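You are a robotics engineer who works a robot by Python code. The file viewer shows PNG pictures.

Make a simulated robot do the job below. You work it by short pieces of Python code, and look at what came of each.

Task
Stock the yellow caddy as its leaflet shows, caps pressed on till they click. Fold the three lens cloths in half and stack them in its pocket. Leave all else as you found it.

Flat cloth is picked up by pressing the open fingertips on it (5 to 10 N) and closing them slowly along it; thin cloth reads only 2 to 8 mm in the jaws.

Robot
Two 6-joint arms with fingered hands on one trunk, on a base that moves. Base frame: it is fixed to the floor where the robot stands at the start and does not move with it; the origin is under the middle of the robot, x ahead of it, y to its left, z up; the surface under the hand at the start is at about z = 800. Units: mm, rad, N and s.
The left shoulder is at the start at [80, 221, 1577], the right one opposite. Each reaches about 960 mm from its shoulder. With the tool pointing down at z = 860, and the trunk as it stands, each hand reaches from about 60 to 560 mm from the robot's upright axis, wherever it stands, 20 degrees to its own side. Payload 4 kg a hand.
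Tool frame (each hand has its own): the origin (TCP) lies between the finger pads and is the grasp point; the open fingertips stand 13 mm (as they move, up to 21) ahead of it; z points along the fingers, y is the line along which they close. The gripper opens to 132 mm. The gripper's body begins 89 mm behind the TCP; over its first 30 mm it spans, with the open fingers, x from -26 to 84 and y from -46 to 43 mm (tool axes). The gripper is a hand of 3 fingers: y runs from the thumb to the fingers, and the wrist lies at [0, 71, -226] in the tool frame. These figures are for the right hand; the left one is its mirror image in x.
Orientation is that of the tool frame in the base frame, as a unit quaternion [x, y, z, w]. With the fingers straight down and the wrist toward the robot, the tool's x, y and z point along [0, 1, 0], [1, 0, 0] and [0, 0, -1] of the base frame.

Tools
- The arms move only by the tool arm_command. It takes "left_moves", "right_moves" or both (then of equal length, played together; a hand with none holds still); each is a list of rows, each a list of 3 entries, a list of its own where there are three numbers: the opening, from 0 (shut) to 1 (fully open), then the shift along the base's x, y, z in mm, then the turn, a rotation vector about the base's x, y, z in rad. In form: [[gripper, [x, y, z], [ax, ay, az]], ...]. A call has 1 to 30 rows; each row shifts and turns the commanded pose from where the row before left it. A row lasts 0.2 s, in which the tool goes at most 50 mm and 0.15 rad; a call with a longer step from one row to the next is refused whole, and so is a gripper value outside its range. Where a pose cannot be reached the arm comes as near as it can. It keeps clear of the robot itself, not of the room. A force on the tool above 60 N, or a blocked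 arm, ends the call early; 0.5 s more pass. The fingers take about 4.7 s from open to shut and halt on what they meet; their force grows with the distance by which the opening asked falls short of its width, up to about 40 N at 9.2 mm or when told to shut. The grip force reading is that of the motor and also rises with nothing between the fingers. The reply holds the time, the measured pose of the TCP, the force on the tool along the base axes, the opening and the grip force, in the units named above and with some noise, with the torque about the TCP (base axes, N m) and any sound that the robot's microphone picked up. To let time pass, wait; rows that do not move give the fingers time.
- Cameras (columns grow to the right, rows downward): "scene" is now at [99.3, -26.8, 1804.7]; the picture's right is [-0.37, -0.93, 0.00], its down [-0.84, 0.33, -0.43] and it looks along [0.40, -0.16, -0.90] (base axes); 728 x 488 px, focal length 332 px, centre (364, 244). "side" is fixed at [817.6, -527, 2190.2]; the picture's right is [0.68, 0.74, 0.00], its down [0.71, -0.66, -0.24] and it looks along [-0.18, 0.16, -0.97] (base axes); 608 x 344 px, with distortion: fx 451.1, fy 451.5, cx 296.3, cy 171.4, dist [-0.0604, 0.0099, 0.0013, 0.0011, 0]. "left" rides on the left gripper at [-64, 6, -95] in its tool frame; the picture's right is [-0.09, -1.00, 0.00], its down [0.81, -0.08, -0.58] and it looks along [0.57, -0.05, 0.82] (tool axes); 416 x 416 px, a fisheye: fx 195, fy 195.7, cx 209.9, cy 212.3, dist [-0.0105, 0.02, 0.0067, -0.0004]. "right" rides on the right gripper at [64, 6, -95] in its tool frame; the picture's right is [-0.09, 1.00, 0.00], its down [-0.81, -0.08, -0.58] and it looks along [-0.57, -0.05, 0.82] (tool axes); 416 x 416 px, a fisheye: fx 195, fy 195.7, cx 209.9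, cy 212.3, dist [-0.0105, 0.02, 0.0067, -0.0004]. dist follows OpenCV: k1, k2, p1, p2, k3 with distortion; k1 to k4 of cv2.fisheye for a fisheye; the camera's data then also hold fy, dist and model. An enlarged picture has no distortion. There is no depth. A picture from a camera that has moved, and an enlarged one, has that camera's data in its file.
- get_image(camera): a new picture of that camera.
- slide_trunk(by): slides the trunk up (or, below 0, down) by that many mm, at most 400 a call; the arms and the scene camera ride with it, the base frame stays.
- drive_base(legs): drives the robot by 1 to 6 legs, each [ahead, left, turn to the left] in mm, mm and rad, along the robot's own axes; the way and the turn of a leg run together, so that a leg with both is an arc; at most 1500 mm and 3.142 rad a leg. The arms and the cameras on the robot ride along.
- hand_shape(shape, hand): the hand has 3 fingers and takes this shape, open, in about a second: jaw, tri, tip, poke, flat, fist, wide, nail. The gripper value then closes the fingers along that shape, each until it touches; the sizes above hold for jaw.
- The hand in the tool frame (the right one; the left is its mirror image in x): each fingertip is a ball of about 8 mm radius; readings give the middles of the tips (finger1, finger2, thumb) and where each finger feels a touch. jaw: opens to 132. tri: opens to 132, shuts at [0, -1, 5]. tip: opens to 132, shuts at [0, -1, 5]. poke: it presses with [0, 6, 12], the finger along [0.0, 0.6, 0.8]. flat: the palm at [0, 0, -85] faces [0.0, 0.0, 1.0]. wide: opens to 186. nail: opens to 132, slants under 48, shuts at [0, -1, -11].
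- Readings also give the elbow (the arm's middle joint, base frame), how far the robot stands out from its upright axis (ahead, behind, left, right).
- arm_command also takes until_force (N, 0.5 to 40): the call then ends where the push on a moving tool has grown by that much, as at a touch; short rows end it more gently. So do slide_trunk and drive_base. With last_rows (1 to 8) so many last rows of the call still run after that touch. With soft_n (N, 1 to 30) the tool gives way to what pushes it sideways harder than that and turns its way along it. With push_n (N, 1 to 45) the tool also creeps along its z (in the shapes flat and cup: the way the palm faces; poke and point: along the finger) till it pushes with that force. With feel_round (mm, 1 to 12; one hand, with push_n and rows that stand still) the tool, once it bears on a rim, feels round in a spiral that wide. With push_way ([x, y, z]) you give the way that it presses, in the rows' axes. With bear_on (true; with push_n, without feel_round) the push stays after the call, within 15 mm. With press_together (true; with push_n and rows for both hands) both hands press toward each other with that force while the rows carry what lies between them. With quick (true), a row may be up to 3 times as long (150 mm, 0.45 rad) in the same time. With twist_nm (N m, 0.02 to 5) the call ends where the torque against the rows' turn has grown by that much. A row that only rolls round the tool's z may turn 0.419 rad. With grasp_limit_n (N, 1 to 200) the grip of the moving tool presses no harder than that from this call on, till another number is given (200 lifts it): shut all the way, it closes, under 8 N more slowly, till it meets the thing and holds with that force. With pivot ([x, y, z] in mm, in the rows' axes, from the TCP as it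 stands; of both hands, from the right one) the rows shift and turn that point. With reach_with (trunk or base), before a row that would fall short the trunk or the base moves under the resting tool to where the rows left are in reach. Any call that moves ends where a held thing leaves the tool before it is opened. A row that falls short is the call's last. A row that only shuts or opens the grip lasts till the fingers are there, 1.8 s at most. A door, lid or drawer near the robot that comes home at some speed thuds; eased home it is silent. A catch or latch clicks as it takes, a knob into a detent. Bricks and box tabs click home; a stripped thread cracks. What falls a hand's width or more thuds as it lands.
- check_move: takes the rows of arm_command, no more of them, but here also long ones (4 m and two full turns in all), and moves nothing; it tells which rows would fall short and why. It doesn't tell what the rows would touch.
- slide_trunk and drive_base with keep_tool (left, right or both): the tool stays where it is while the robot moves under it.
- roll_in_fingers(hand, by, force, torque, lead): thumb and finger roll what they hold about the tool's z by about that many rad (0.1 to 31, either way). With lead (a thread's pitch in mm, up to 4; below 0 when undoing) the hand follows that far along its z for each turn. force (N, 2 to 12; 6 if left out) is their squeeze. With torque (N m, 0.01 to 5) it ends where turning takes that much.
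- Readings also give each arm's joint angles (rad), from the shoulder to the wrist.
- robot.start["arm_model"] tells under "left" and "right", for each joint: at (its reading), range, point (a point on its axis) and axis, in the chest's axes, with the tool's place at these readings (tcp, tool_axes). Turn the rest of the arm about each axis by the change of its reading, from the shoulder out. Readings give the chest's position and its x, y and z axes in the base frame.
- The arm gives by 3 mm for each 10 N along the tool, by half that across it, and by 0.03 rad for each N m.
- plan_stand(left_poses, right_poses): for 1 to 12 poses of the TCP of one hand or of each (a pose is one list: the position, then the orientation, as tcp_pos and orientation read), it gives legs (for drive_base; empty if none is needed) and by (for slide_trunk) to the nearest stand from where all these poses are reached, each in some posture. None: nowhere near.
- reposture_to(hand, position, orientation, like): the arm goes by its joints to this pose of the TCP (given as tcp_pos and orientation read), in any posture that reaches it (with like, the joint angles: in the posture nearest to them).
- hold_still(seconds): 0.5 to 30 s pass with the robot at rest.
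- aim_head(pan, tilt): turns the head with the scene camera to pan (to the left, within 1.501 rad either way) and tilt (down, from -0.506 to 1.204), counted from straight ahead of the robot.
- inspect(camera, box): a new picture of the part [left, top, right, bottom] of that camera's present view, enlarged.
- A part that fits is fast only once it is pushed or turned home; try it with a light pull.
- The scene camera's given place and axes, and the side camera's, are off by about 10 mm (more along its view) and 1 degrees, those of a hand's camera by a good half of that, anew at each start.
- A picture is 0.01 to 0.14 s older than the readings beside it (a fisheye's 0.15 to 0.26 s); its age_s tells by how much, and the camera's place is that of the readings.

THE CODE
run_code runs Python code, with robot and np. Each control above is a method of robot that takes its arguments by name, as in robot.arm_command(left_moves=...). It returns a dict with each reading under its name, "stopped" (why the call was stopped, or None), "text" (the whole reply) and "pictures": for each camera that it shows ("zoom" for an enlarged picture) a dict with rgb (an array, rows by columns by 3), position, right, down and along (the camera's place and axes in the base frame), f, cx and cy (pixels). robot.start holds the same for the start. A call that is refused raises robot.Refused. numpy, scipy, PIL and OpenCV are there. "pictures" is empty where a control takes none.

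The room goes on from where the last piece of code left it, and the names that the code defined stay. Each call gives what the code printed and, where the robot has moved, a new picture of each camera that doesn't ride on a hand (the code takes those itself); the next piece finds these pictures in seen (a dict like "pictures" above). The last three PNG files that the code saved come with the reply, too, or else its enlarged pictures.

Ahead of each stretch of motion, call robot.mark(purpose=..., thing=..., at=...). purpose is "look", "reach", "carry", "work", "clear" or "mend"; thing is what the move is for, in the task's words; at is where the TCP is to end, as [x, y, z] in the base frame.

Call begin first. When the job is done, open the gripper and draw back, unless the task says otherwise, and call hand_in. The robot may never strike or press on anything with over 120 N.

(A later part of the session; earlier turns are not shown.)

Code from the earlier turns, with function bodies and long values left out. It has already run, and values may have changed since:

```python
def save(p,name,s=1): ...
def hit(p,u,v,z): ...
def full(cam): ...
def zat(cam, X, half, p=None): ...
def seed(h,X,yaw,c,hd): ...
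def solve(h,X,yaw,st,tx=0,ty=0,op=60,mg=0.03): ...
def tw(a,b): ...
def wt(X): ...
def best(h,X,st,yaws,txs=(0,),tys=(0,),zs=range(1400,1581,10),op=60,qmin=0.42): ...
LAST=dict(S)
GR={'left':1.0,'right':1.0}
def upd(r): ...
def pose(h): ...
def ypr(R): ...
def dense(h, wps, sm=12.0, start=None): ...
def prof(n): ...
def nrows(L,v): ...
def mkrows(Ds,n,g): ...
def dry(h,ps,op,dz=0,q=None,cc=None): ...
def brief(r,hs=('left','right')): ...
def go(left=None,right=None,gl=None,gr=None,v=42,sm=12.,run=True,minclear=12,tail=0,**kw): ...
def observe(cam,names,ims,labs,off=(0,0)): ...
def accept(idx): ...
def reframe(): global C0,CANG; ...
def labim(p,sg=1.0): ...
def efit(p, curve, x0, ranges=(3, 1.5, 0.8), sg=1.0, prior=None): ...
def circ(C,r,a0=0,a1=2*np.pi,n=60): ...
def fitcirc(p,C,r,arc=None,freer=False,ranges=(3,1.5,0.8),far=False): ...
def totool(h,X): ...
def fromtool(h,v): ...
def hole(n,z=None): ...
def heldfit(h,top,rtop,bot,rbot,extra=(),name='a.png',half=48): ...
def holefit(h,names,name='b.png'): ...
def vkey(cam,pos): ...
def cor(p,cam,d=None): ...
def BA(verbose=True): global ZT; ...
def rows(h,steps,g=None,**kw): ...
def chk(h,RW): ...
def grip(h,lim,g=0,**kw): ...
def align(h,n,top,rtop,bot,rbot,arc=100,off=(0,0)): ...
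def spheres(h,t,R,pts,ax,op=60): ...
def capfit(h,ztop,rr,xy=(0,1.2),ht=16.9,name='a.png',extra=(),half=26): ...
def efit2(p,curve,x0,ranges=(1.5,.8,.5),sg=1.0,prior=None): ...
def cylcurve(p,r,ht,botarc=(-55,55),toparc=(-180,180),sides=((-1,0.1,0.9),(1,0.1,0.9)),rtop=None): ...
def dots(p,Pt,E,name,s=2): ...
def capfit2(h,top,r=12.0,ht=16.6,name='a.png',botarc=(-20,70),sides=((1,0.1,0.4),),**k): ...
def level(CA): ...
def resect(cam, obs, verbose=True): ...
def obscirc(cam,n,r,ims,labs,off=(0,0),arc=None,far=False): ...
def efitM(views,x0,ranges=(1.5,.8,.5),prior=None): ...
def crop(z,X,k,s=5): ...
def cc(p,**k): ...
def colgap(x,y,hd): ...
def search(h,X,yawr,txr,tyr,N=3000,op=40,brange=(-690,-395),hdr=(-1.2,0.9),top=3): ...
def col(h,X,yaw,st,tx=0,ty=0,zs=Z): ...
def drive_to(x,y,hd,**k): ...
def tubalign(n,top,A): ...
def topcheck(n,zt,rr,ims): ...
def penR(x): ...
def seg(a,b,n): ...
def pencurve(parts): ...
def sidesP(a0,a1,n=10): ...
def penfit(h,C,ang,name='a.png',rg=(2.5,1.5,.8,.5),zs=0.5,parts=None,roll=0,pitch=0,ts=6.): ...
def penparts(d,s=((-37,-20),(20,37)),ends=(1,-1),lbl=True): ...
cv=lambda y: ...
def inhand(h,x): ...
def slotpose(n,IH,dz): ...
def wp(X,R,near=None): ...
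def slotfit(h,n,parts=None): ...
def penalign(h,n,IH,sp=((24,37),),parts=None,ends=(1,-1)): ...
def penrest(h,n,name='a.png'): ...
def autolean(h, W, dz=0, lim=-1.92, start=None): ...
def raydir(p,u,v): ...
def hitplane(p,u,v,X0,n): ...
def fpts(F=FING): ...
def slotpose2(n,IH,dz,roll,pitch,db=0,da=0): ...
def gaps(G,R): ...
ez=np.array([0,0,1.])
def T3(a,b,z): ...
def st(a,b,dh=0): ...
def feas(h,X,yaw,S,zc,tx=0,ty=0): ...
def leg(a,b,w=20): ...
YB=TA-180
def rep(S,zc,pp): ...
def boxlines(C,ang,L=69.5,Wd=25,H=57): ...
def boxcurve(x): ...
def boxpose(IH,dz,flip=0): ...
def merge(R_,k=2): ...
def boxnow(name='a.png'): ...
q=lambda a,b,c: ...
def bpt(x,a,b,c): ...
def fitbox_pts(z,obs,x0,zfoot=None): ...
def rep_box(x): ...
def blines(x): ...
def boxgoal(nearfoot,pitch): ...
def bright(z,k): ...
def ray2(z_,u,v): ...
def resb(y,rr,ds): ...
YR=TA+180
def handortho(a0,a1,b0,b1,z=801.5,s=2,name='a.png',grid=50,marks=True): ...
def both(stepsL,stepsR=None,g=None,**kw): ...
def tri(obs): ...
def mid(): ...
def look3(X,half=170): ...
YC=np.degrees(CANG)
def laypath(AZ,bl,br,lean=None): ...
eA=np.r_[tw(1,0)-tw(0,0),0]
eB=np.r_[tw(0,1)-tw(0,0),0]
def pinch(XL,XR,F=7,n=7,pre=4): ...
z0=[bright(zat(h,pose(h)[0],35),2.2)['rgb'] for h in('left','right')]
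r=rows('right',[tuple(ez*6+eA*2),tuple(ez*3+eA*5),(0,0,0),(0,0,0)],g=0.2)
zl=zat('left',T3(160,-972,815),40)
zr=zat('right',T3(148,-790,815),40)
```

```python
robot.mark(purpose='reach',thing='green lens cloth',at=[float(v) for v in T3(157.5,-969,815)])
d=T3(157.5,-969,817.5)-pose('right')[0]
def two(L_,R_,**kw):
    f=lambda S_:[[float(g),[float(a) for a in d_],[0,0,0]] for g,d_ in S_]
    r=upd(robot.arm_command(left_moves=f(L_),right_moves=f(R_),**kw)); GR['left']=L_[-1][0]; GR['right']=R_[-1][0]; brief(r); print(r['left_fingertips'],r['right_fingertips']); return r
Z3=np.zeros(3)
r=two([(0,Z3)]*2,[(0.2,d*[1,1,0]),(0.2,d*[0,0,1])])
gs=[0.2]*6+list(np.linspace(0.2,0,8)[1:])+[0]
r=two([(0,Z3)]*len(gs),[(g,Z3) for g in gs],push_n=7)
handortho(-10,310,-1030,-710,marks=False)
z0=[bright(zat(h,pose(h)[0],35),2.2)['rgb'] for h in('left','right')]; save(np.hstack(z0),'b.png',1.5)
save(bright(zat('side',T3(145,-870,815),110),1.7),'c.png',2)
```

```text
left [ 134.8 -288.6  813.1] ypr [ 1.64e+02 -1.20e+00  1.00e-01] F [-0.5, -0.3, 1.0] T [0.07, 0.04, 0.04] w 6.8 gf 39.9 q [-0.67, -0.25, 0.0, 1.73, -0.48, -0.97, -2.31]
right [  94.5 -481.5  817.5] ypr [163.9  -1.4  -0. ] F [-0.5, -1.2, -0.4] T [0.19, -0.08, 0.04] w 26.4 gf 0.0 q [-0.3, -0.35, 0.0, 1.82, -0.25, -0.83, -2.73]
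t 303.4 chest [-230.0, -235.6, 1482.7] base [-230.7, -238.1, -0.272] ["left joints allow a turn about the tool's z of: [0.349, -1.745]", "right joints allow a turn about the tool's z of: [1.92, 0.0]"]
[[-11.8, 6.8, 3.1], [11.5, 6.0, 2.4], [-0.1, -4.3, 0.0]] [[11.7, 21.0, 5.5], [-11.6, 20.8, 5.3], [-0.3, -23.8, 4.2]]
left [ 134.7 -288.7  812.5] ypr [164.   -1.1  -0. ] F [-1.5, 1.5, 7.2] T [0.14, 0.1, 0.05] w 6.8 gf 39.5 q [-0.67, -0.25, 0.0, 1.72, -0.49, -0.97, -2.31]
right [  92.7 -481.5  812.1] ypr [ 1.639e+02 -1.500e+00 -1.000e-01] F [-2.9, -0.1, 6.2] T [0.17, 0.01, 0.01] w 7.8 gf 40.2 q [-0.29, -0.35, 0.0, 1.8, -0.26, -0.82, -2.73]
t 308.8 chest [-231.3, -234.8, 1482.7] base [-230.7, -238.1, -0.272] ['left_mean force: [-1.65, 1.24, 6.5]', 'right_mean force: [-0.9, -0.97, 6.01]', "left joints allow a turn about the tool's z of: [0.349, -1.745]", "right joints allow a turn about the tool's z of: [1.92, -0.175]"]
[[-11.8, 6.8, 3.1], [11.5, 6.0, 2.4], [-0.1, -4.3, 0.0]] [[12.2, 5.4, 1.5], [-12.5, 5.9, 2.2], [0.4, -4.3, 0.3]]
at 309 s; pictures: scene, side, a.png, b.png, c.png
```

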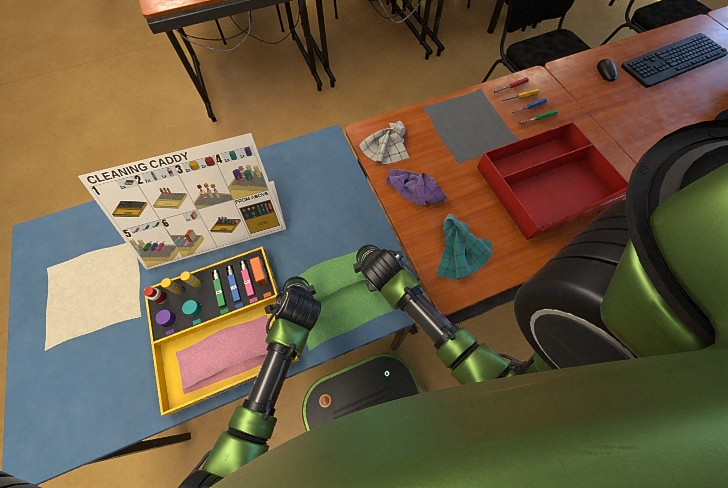

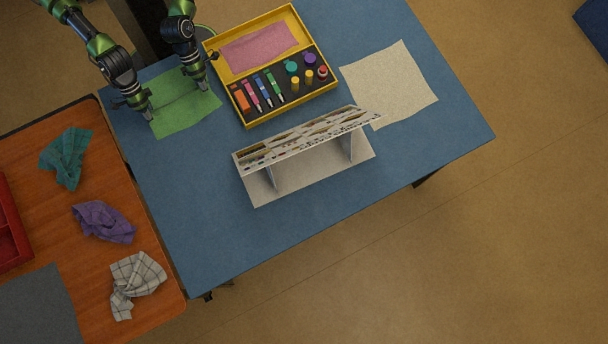

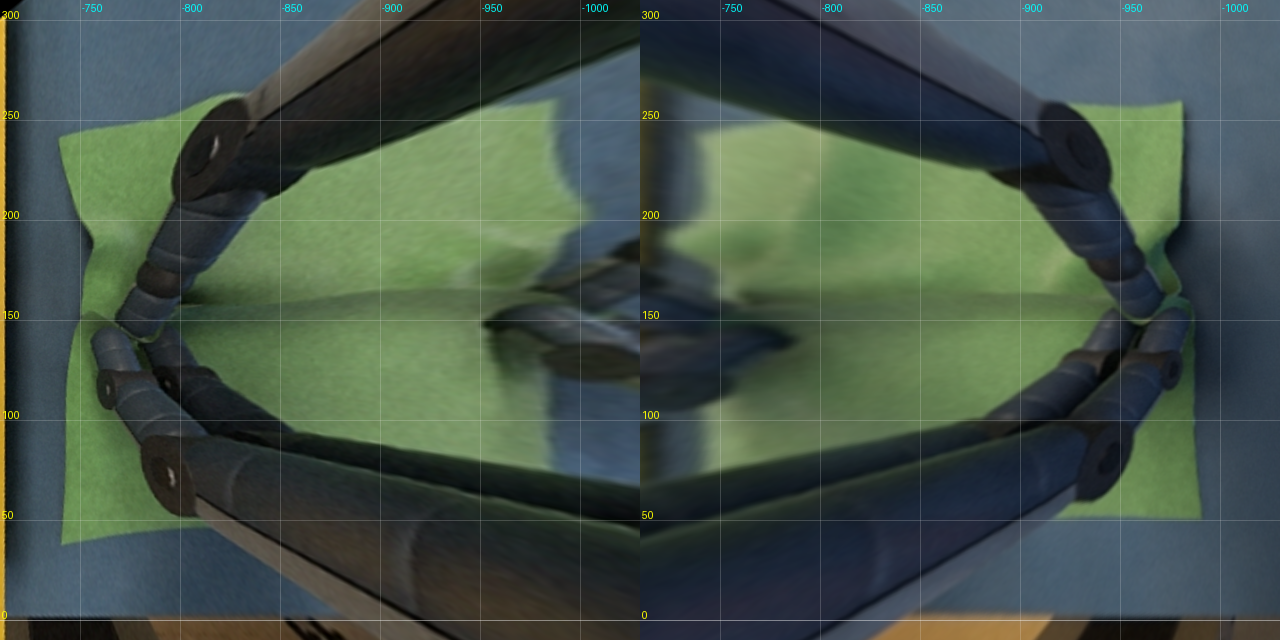

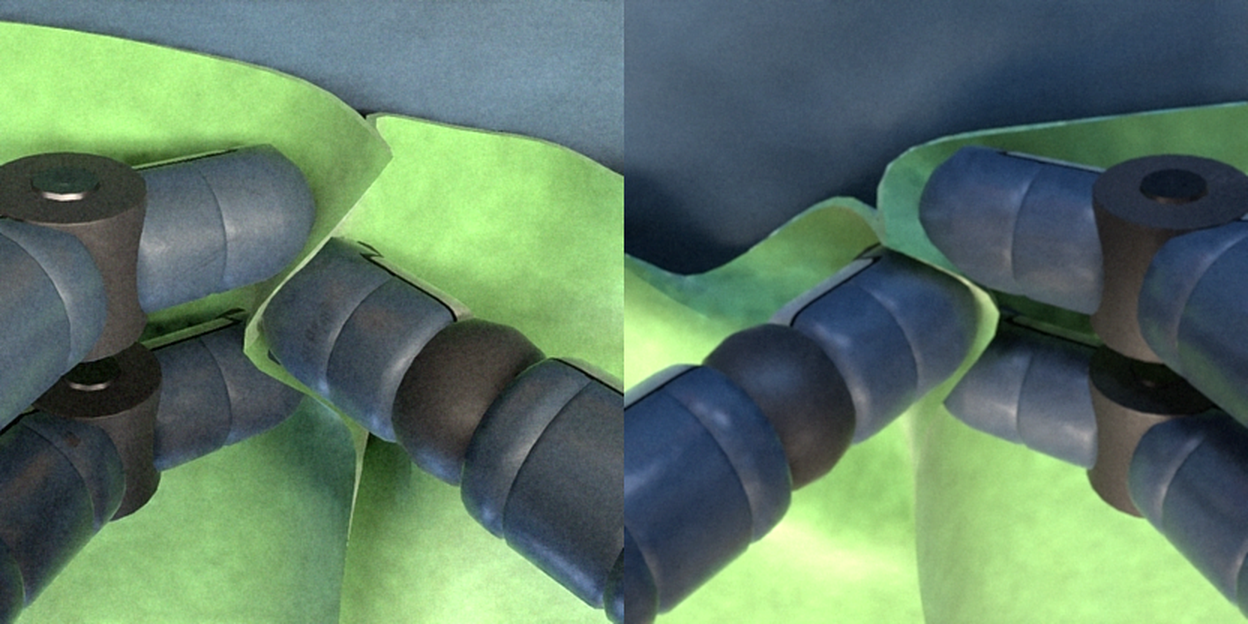

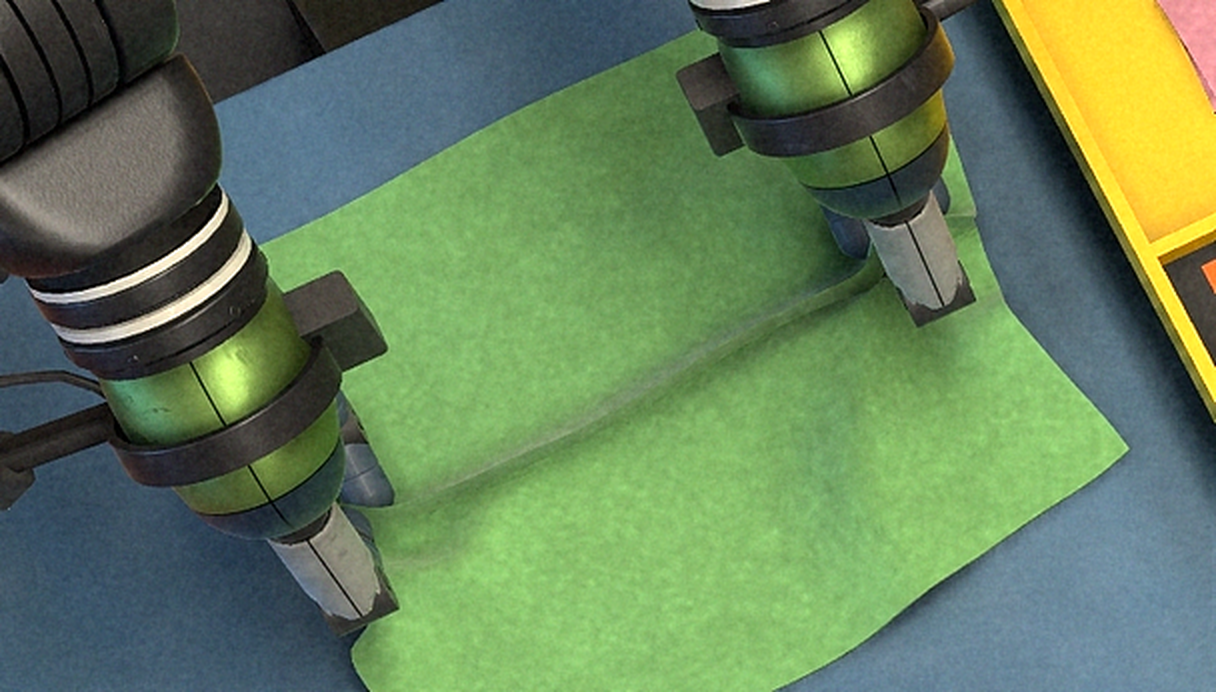

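```python
wl_,wr_=wt(pose('left')[0]),wt(pose('right')[0]); print(wl_,wr_)
robot.mark(purpose='work',thing='green lens cloth',at=[float(v) for v in T3(147,wr_[1],978)])
r=go(left=[(T3(wl_[0],wl_[1],835),YB-1,-1.4,0),(T3(148,wl_[1],978),YC-180,-1.4,0)],right=[(T3(wr_[0],wr_[1],835),YR-1,-1.4,0),(T3(147.2,wr_[1]+0.5,978),YC+180,-1.4,0)],v=18,tail=2)
zr=zat('right',T3(147,-990,890),70); zl=zat('left',T3(148,-750,890),70)
save(np.hstack([bright(zl,1.6)['rgb'],bright(zr,1.6)['rgb']]),'a.png',1.5)
save(np.hstack([full('left')['rgb'],full('right')['rgb']]),'b.png',1.5)
zs_=zat('side',T3(147,-870,910),110); save(bright(zs_,1.7),'c.png',2)
```

```text
[ 146.53234528 -772.15960254] [ 156.11267965 -969.2485601 ]
left rows 13 unreached [] clear 206 sph 16 j6min -1.42 j4min 1.73 qend [-0.66 -0.22  0.    2.18 -0.4  -1.42 -2.53]
right rows 13 unreached [] clear 258 sph 16 j6min -1.29 j4min 1.8 qend [-0.29 -0.35  0.    2.29 -0.19 -1.29 -2.86]
check: every row is in reach
left fingertips at the last pose, as now bent (base frame): [[132.0, -276.0, 972.0], [127.0, -299.0, 972.0], [140.0, -290.0, 975.0]]
right fingertips at the last pose, as now bent (base frame): [[77.0, -489.0, 974.0], [83.0, -466.0, 974.0], [90.0, -480.0, 976.0]]
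left [ 136.  -288.8  975. ] ypr [ 1.645e+02 -1.600e+00 -1.000e-01] F [0.1, -0.2, -0.4] T [0.02, 0.01, 0.0] w 6.8 gf 40.3 q [-0.66, -0.23, 0.0, 2.19, -0.4, -1.41, -2.52]
right [  85.9 -479.2  976.2] ypr [ 1.645e+02 -1.300e+00 -1.000e-01] F [-0.2, -0.3, -0.4] T [0.05, -0.04, 0.0] w 7.4 gf 40.2 q [-0.3, -0.36, 0.0, 2.3, -0.19, -1.28, -2.84]
t 312.5 chest [-229.7, -235.6, 1482.7] base [-230.7, -238.1, -0.272] ['left_mean force: [0.0, -0.18, -0.18]', 'right_mean force: [-0.35, -0.45, -0.25]', "left joints allow a turn about the tool's z of: [0.349, -0.873]", "right joints allow a turn about the tool's z of: [1.222, 0.0]"]
at 313 s; pictures: scene, side, a.png, b.png, c.png
```

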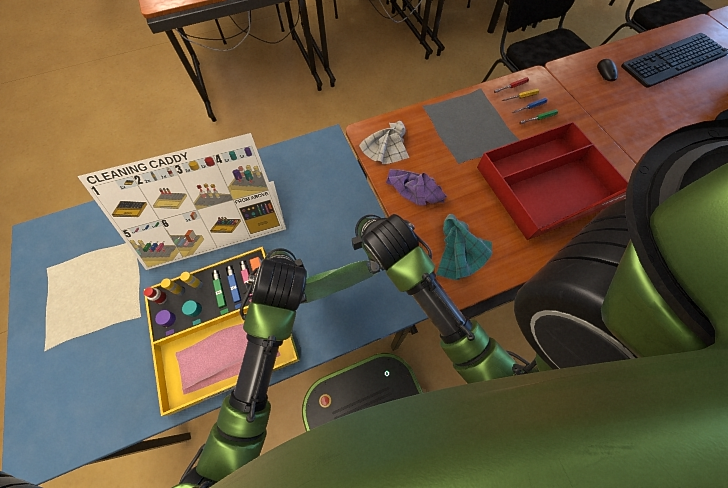

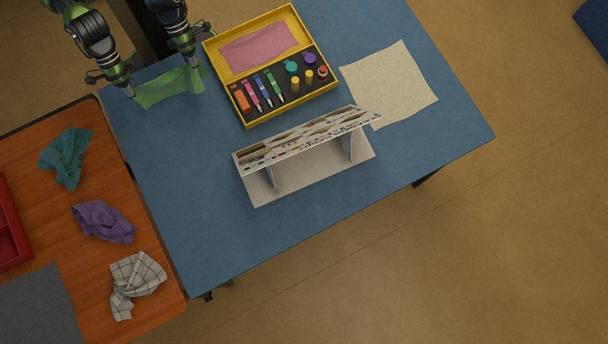

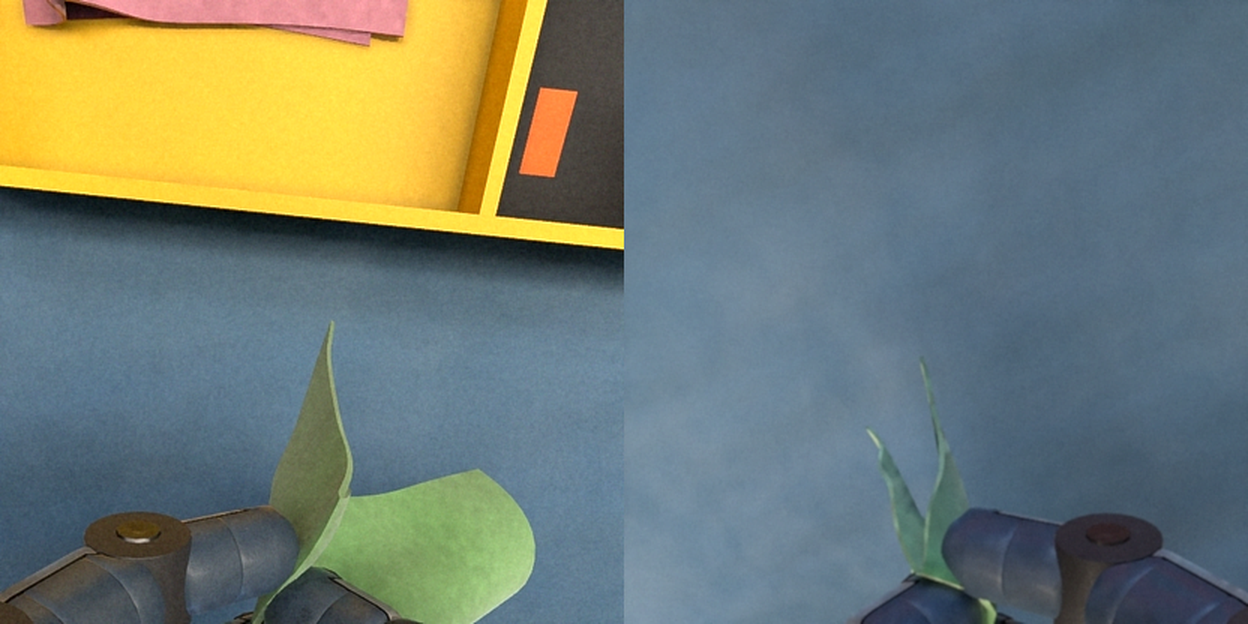

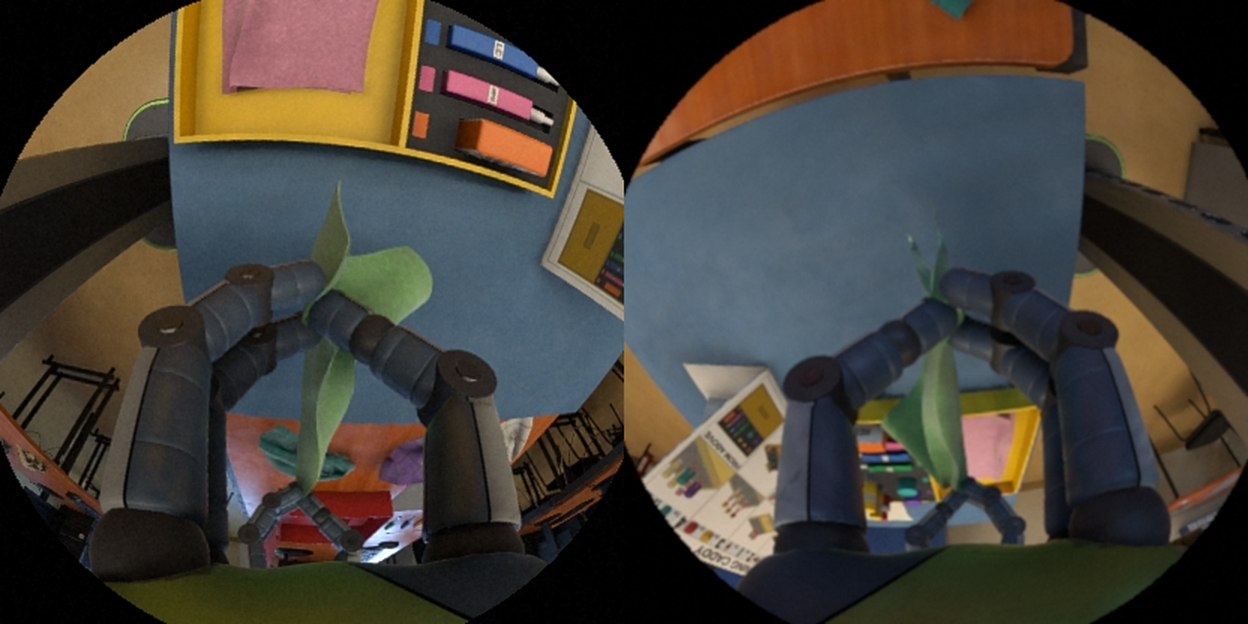

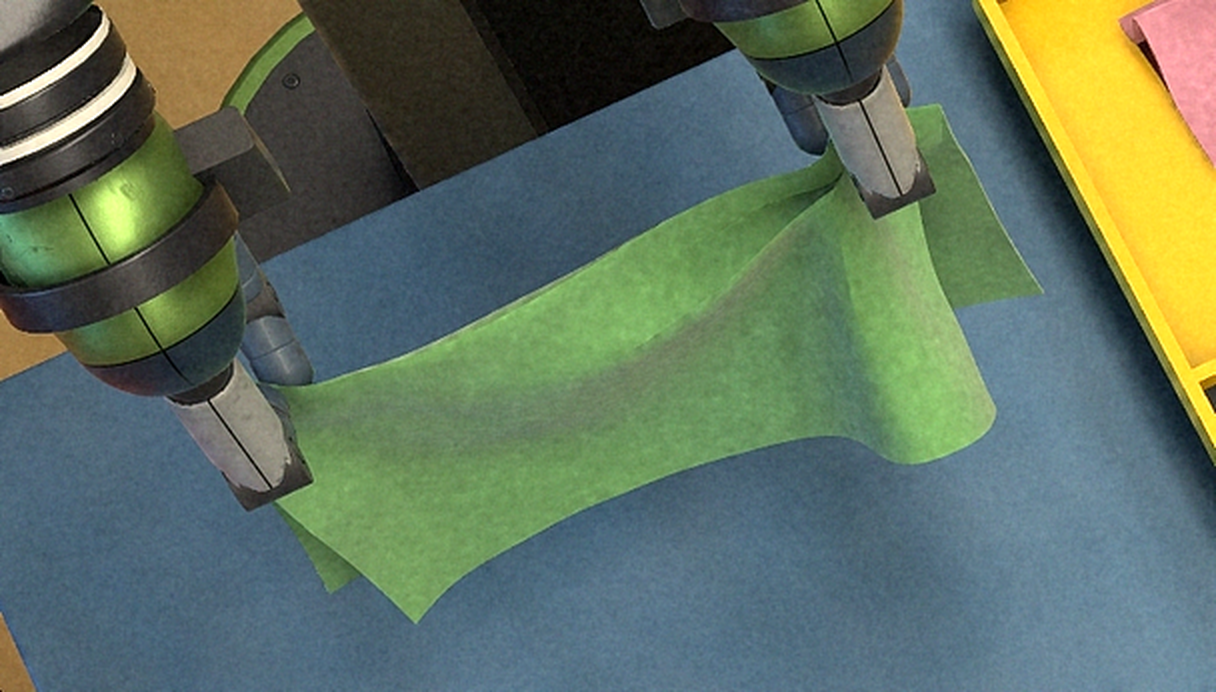

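```python
pr=full('right'); pl=full('left')
print('near L',tri([(zs_,1043/2,293/2),(zl,333/1.5,321/1.5)]))
print('near R',tri([(zs_,330/2,593/2),(zr,(922-624)/1.5,357/1.5)]))
print('far R',tri([(zs_,416/2,623/2),(zr,(867-624)/1.5,430/1.5)]))
print('fold L',tri([(zs_,940/2,104/2),(zl,347/1.5,495/1.5)]))
print('cone',tri([(zs_,975/2,442/2),(zl,535/1.5,545/1.5)]),tri([(pr,(883-624)/1.5,421/1.5),(zl,535/1.5,545/1.5)]))
for zz_ in (860,870,880): print(np.r_[wt(hit(zl,478/1.5,469/1.5,zz_)),zz_].round(0))
print(wt(pose('left')[0]),wt(pose('right')[0]))
save(bright(zat('right',T3(175,-780,890),70),1.6),'a.png',2)
save(bright(zat('scene',T3(160,-830,900),110),1.6),'b.png',1.5)
```

```text
near L (array([ 157.1, -739.3,  848.3]), [np.float64(0.8), np.float64(1.2)])
near R (array([ 151.4, -987.4,  858. ]), [np.float64(0.2), np.float64(0.3)])
far R (array([ 172.8, -966.7,  857.3]), [np.float64(1.0), np.float64(1.3)])
fold L (array([ 153.4, -748. ,  975.4]), [np.float64(0.9), np.float64(2.2)])
cone (array([ 221.8, -785. ,  904.3]), [np.float64(2.1), np.float64(3.1)]) (array([ 224.9, -790. ,  896.1]), [np.float64(0.3), np.float64(1.1)])
[ 214. -780.  860.]
[ 210. -776.  870.]
[ 207. -773.  880.]
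[ 147.8136268  -771.91811206] [ 148.94852292 -968.79594731]
at 313 s; pictures: a.png, b.png
```

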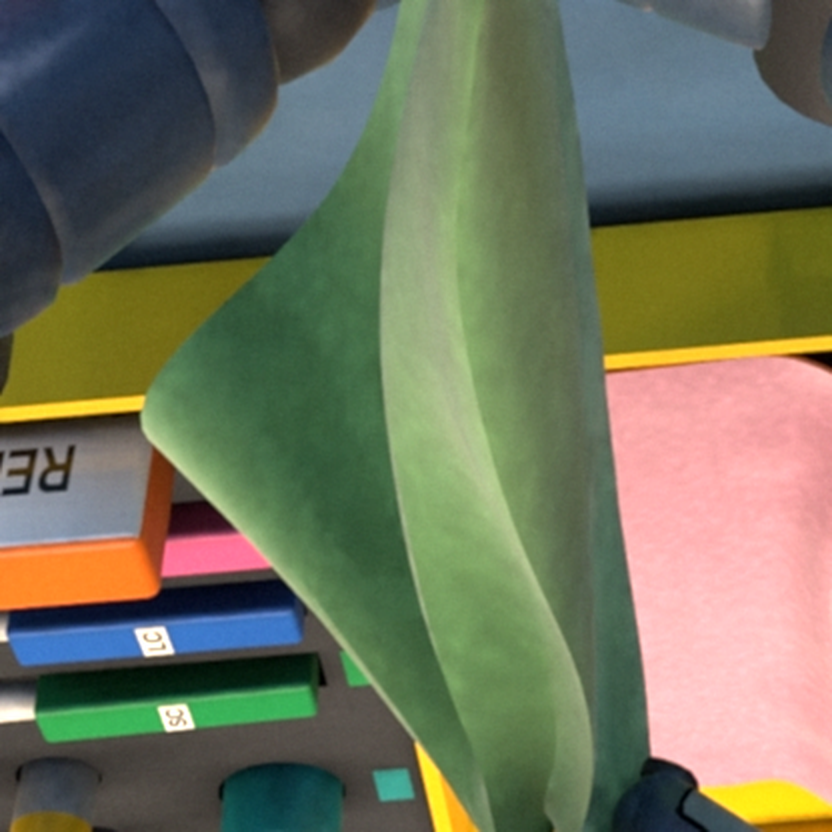

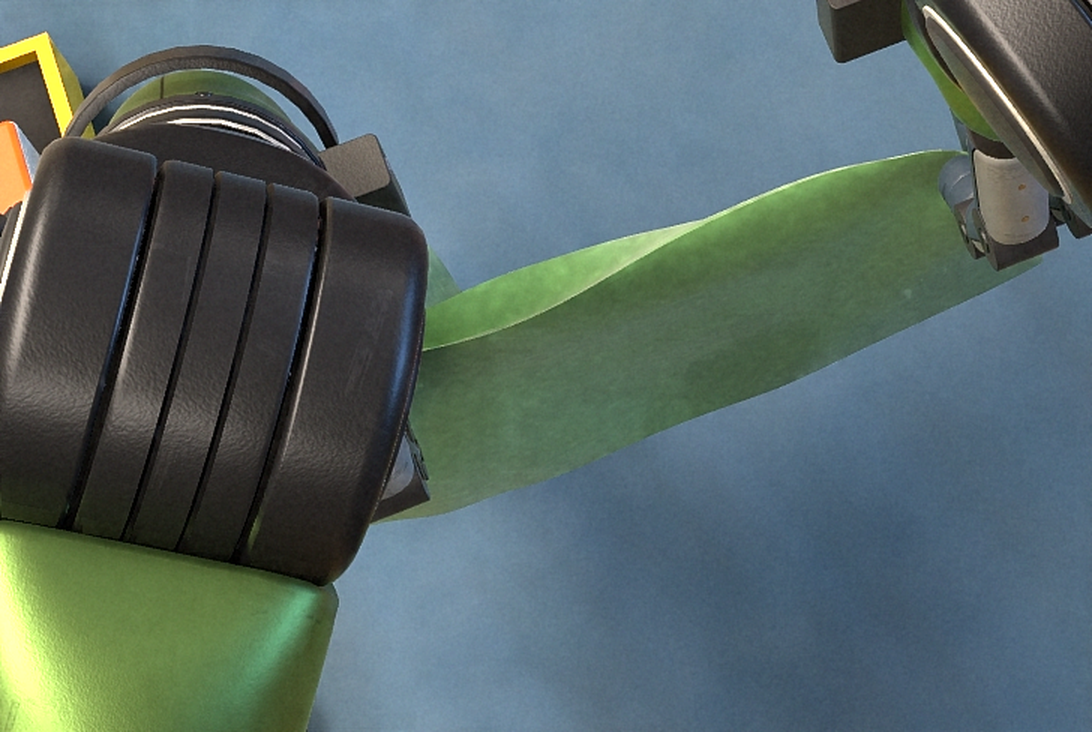

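```python
r=both([(0,0,0)]*4,g=0,grasp_limit_n=10); print(r['left_fingertips'],r['right_fingertips'])
save(np.hstack([full('left')['rgb'],full('right')['rgb']]),'b.png',1.5)
z0=[bright(zat(h,pose(h)[0],35),2.2)['rgb'] for h in('left','right')]; save(np.hstack(z0),'a.png',1.5)
zs_=zat('side',T3(147,-870,910),110); save(bright(zs_,1.7),'c.png',2)
```

```text
left [ 135.9 -289.   975.1] ypr [ 1.645e+02 -1.600e+00 -1.000e-01] F [0.1, -0.2, -0.1] T [0.02, 0.01, 0.01] w 4.7 gf 10.1 q [-0.66, -0.23, 0.0, 2.19, -0.4, -1.41, -2.52]
right [  85.9 -479.2  976.2] ypr [ 1.645e+02 -1.300e+00 -1.000e-01] F [0.0, -0.5, -0.2] T [0.09, -0.02, 0.0] w 5.9 gf 10.2 q [-0.3, -0.36, 0.0, 2.3, -0.19, -1.28, -2.84]
t 314.4 chest [-229.7, -235.6, 1482.7] base [-230.7, -238.1, -0.272] ['left_mean force: [0.12, -0.1, -0.27]', 'right_mean force: [-0.31, -0.56, -0.37]', "left joints allow a turn about the tool's z of: [0.349, -0.873]", "right joints allow a turn about the tool's z of: [1.222, 0.0]"]
[[-12.4, 8.4, 3.9], [12.5, 6.7, 3.7], [-0.5, -5.1, 0.6]] [[11.0, 7.6, 4.0], [-12.0, 6.5, 3.9], [0.3, -4.7, 0.3]]
at 315 s; pictures: scene, side, b.png, a.png, c.png
```

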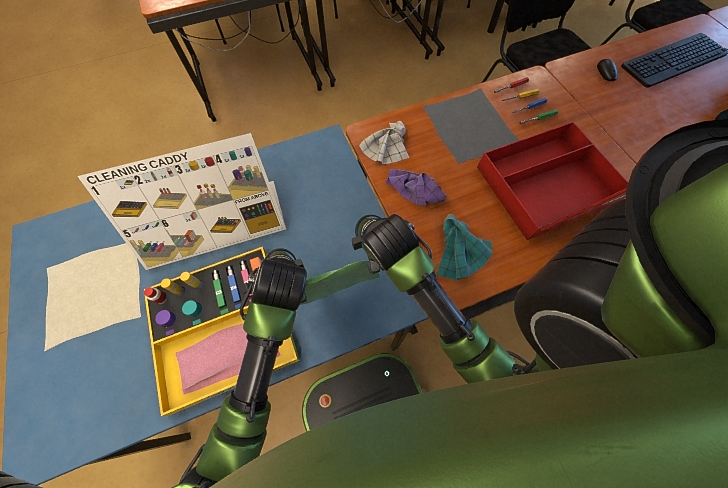

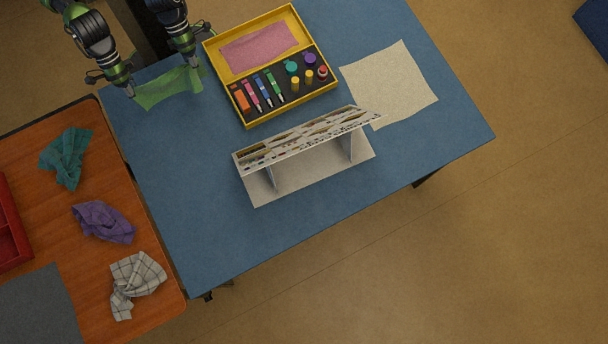

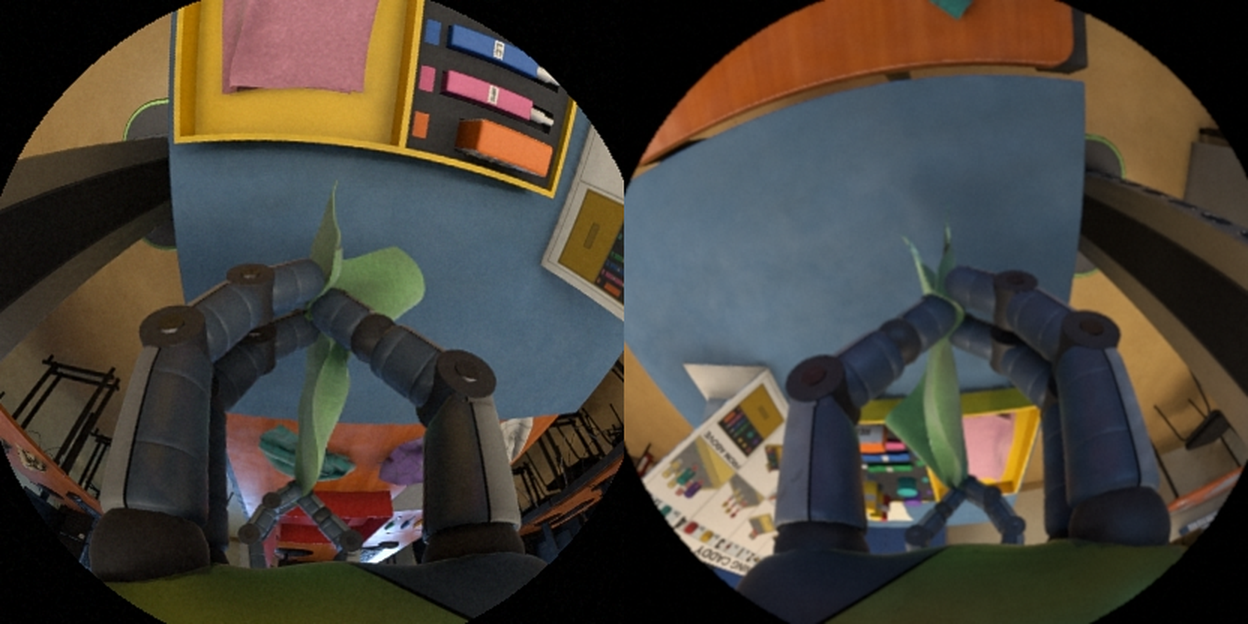

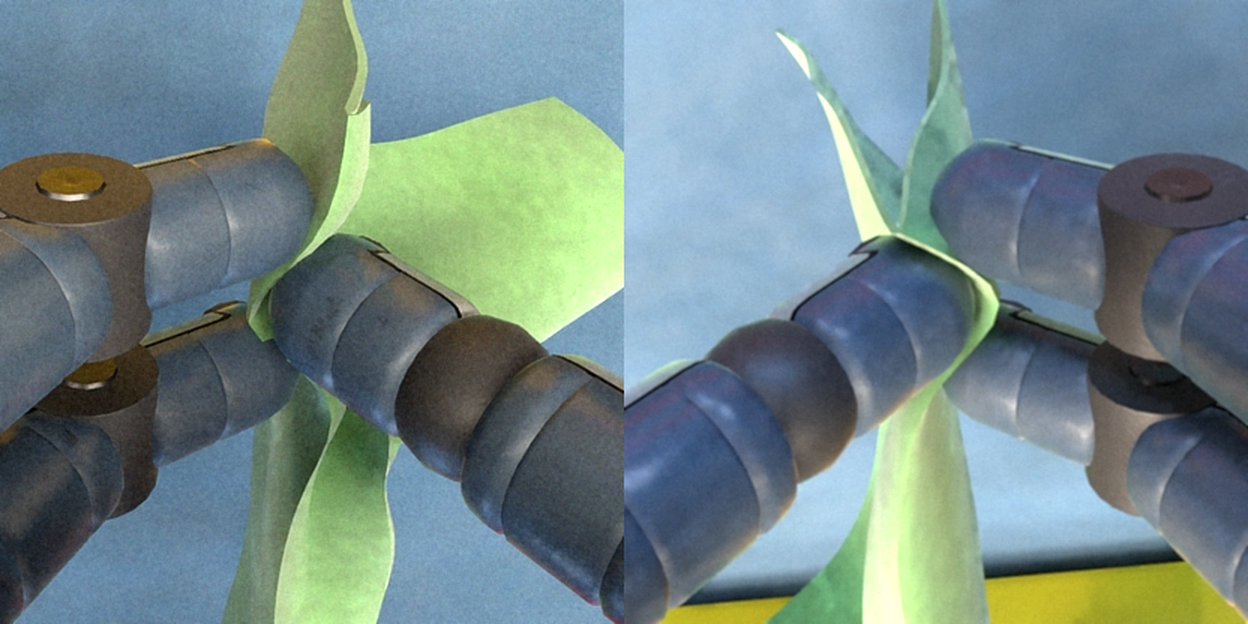

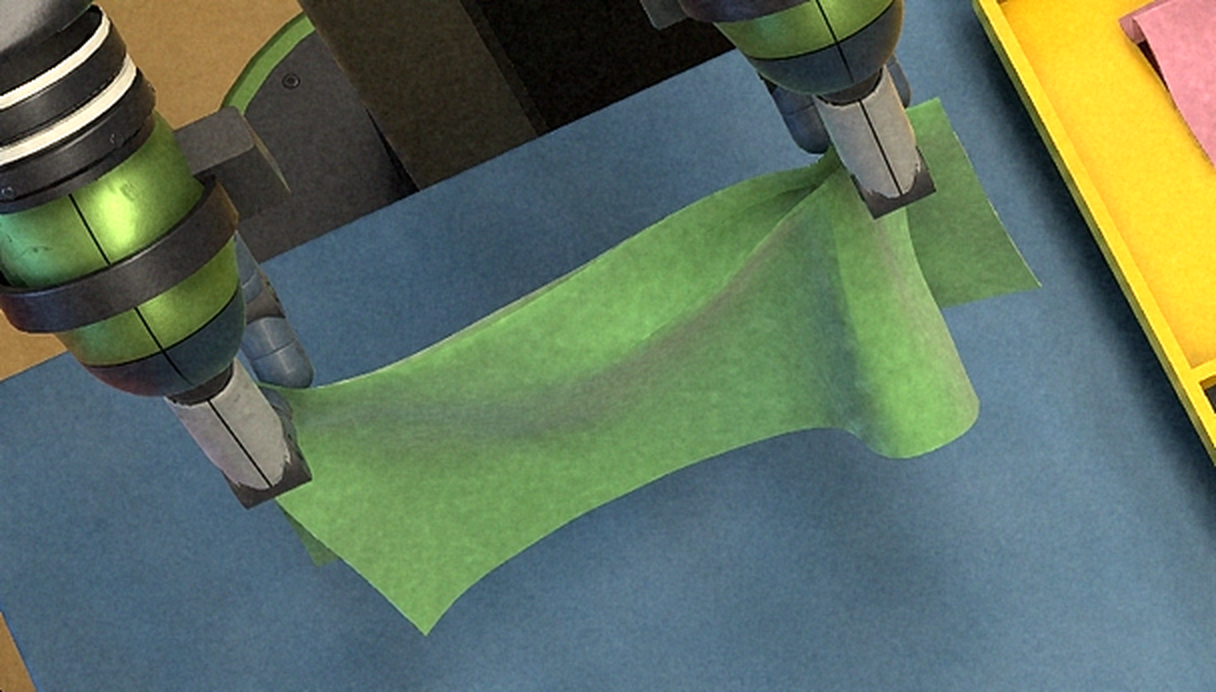

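```python
r=both([eB*1.5]*3+[(0,0,0)]*3,[-eB*1.2]*3+[(0,0,0)]*3,until_force=3); print(wt(pose('left')[0]),wt(pose('right')[0]))
save(np.hstack([full('left')['rgb'],full('right')['rgb']]),'b.png',1.5)
zs_=zat('side',T3(147,-870,910),110); save(bright(zs_,1.7),'c.png',2)
```

```text
left [ 136.8 -285.1  975. ] ypr [164.5  -1.6  -0. ] F [-0.3, -2.7, -0.1] T [0.04, 0.04, -0.01] w 4.3 gf 10.3 q [-0.65, -0.24, 0.0, 2.19, -0.39, -1.41, -2.53]
right [  85.5 -482.6  976.1] ypr [164.5  -1.3  -0.2] F [0.4, 2.1, -0.2] T [0.03, -0.06, 0.0] w 4.7 gf 10.5 q [-0.29, -0.37, 0.0, 2.3, -0.18, -1.28, -2.86]
t 316.3 chest [-229.7, -235.6, 1482.7] base [-230.7, -238.1, -0.272] ['left_mean force: [-0.23, -2.29, -0.09]', 'right_mean force: [0.17, 1.63, -0.12]', "left joints allow a turn about the tool's z of: [0.349, -1.047]", "right joints allow a turn about the tool's z of: [1.222, 0.0]"]
[ 147.62396222 -768.13736778] [ 149.44641517 -972.18299666]
at 316 s; pictures: scene, side, b.png, c.png
```

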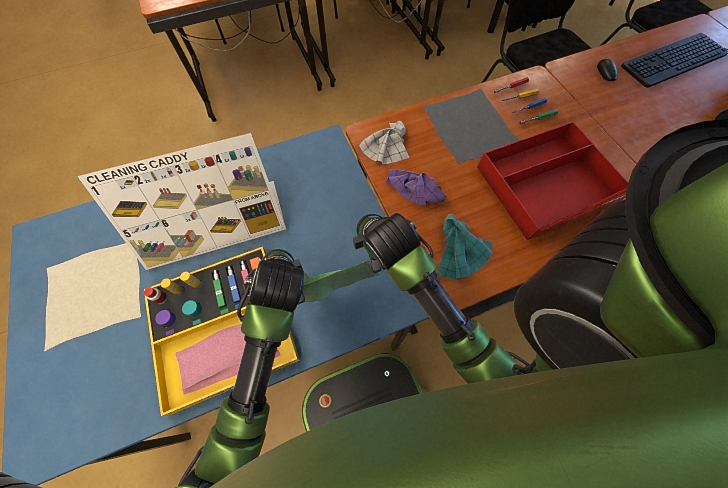

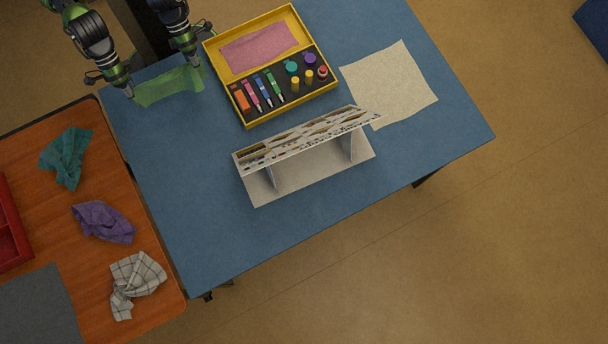

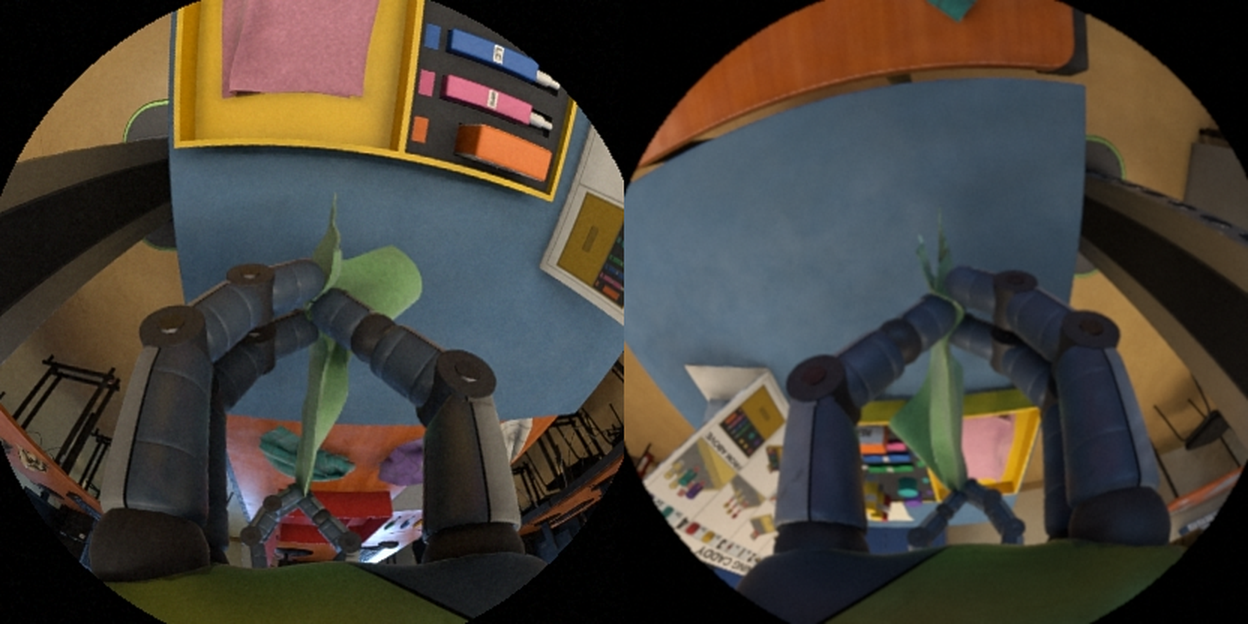

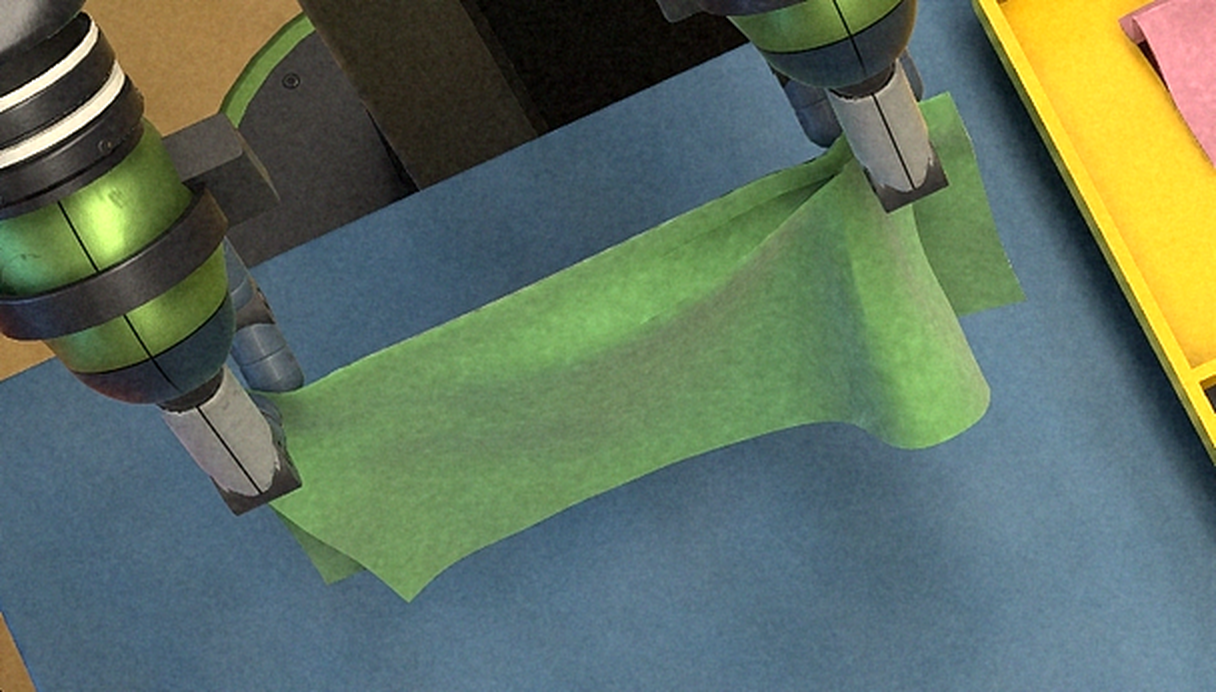

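```python
b0=wt(LAST['robot x, y, heading']); SQ=st(-222,b0[1]+(-542.5)-mid()[1])
rep(SQ,1482,{'L':('left',66,-442,845),'R':('right',66,-644,845),'Lu':('left',66,-442,880),'Ru':('right',66,-644,880)})
robot.mark(purpose='carry',thing='green lens cloth',at=[float(v) for v in T3(73,-644,842)])
r=drive_to(SQ[0],SQ[1],LAST['robot x, y, heading'][2])
print(wt(pose('left')[0]),wt(pose('right')[0]),wt(LAST['robot x, y, heading']))
AZ=[(165,951),(172,937),(167,926),(150,912),(118,885)]
Wl,Wr=laypath(AZ,-441.5,-643)
r=go(left=Wl,right=Wr,v=12,sm=5,tail=2)
look3(T3(130,-545,830))
```

```text
1482 L:j2 -0.4 j4 1.95 j6 -1.1 j7 -2.09 c303 | R:j2 -0.6 j4 2.05 j6 -0.8 j7 -2.50 c288 | Lu:j2 -0.4 j4 2.06 j6 -1.2 j7 -2.15 c313 | Ru:j2 -0.6 j4 2.16 j6 -0.9 j7 -2.55 c299
leg [ -5.5 327.6] 0.0
left [219.3  29.2 974.9] ypr [164.3  -1.6  -0.2] F [-0.6, -2.6, 0.0] T [0.03, 0.0, 0.0] w 4.3 gf 10.4 q [-0.65, -0.24, 0.0, 2.19, -0.39, -1.41, -2.53]
right [ 167.3 -168.1  975.7] ypr [164.4  -1.3  -0.3] F [0.7, 1.8, 0.7] T [0.07, 0.04, 0.01] w 4.7 gf 9.5 q [-0.29, -0.37, 0.0, 2.3, -0.18, -1.28, -2.86]
t 318.8 chest [-147.8, 78.2, 1482.7] base [-148.1, 81.9, -0.274] []
[ 145.55565452 -443.19666226] [ 146.65018099 -647.23119858] [-222.90916251 -487.84785053]
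left rows 14 unreached [] clear 253 sph 16 j6min -1.4 j4min 1.99 qend [-0.71 -0.32  0.    1.99 -0.46 -1.17 -2.36]
right rows 14 unreached [] clear 241 sph 16 j6min -1.27 j4min 2.09 qend [-0.34 -0.46  0.    2.09 -0.25 -1.   -2.74]
check: every row is in reach
left fingertips at the last pose, as now bent (base frame): [[189.0, 54.0, 881.0], [184.0, 30.0, 881.0], [199.0, 39.0, 884.0]]
right fingertips at the last pose, as now bent (base frame): [[130.0, -163.0, 882.0], [137.0, -140.0, 882.0], [146.0, -155.0, 884.0]]
left [193.9  40.8 884.9] ypr [ 1.648e+02 -1.200e+00  1.000e-01] F [0.4, -0.3, 0.0] T [0.0, 0.08, 0.0] w 4.3 gf 9.7 q [-0.72, -0.33, 0.0, 2.0, -0.47, -1.17, -2.34]
right [ 141.2 -153.3  885.1] ypr [164.8  -1.4   0.2] F [0.8, -0.1, -0.4] T [0.08, 0.1, 0.01] w 4.7 gf 9.8 q [-0.35, -0.47, 0.0, 2.09, -0.26, -1.0, -2.73]
t 322.7 chest [-147.0, 82.5, 1482.7] base [-147.9, 80.6, -0.271] ['left_mean force: [0.48, -0.46, 0.01]', 'right_mean force: [0.72, -0.07, -0.29]', "left joints allow a turn about the tool's z of: [0.349, -1.222]", "right joints allow a turn about the tool's z of: [1.571, -0.175]"]
at 323 s; pictures: scene, side, a.png, b.png, c.png
```

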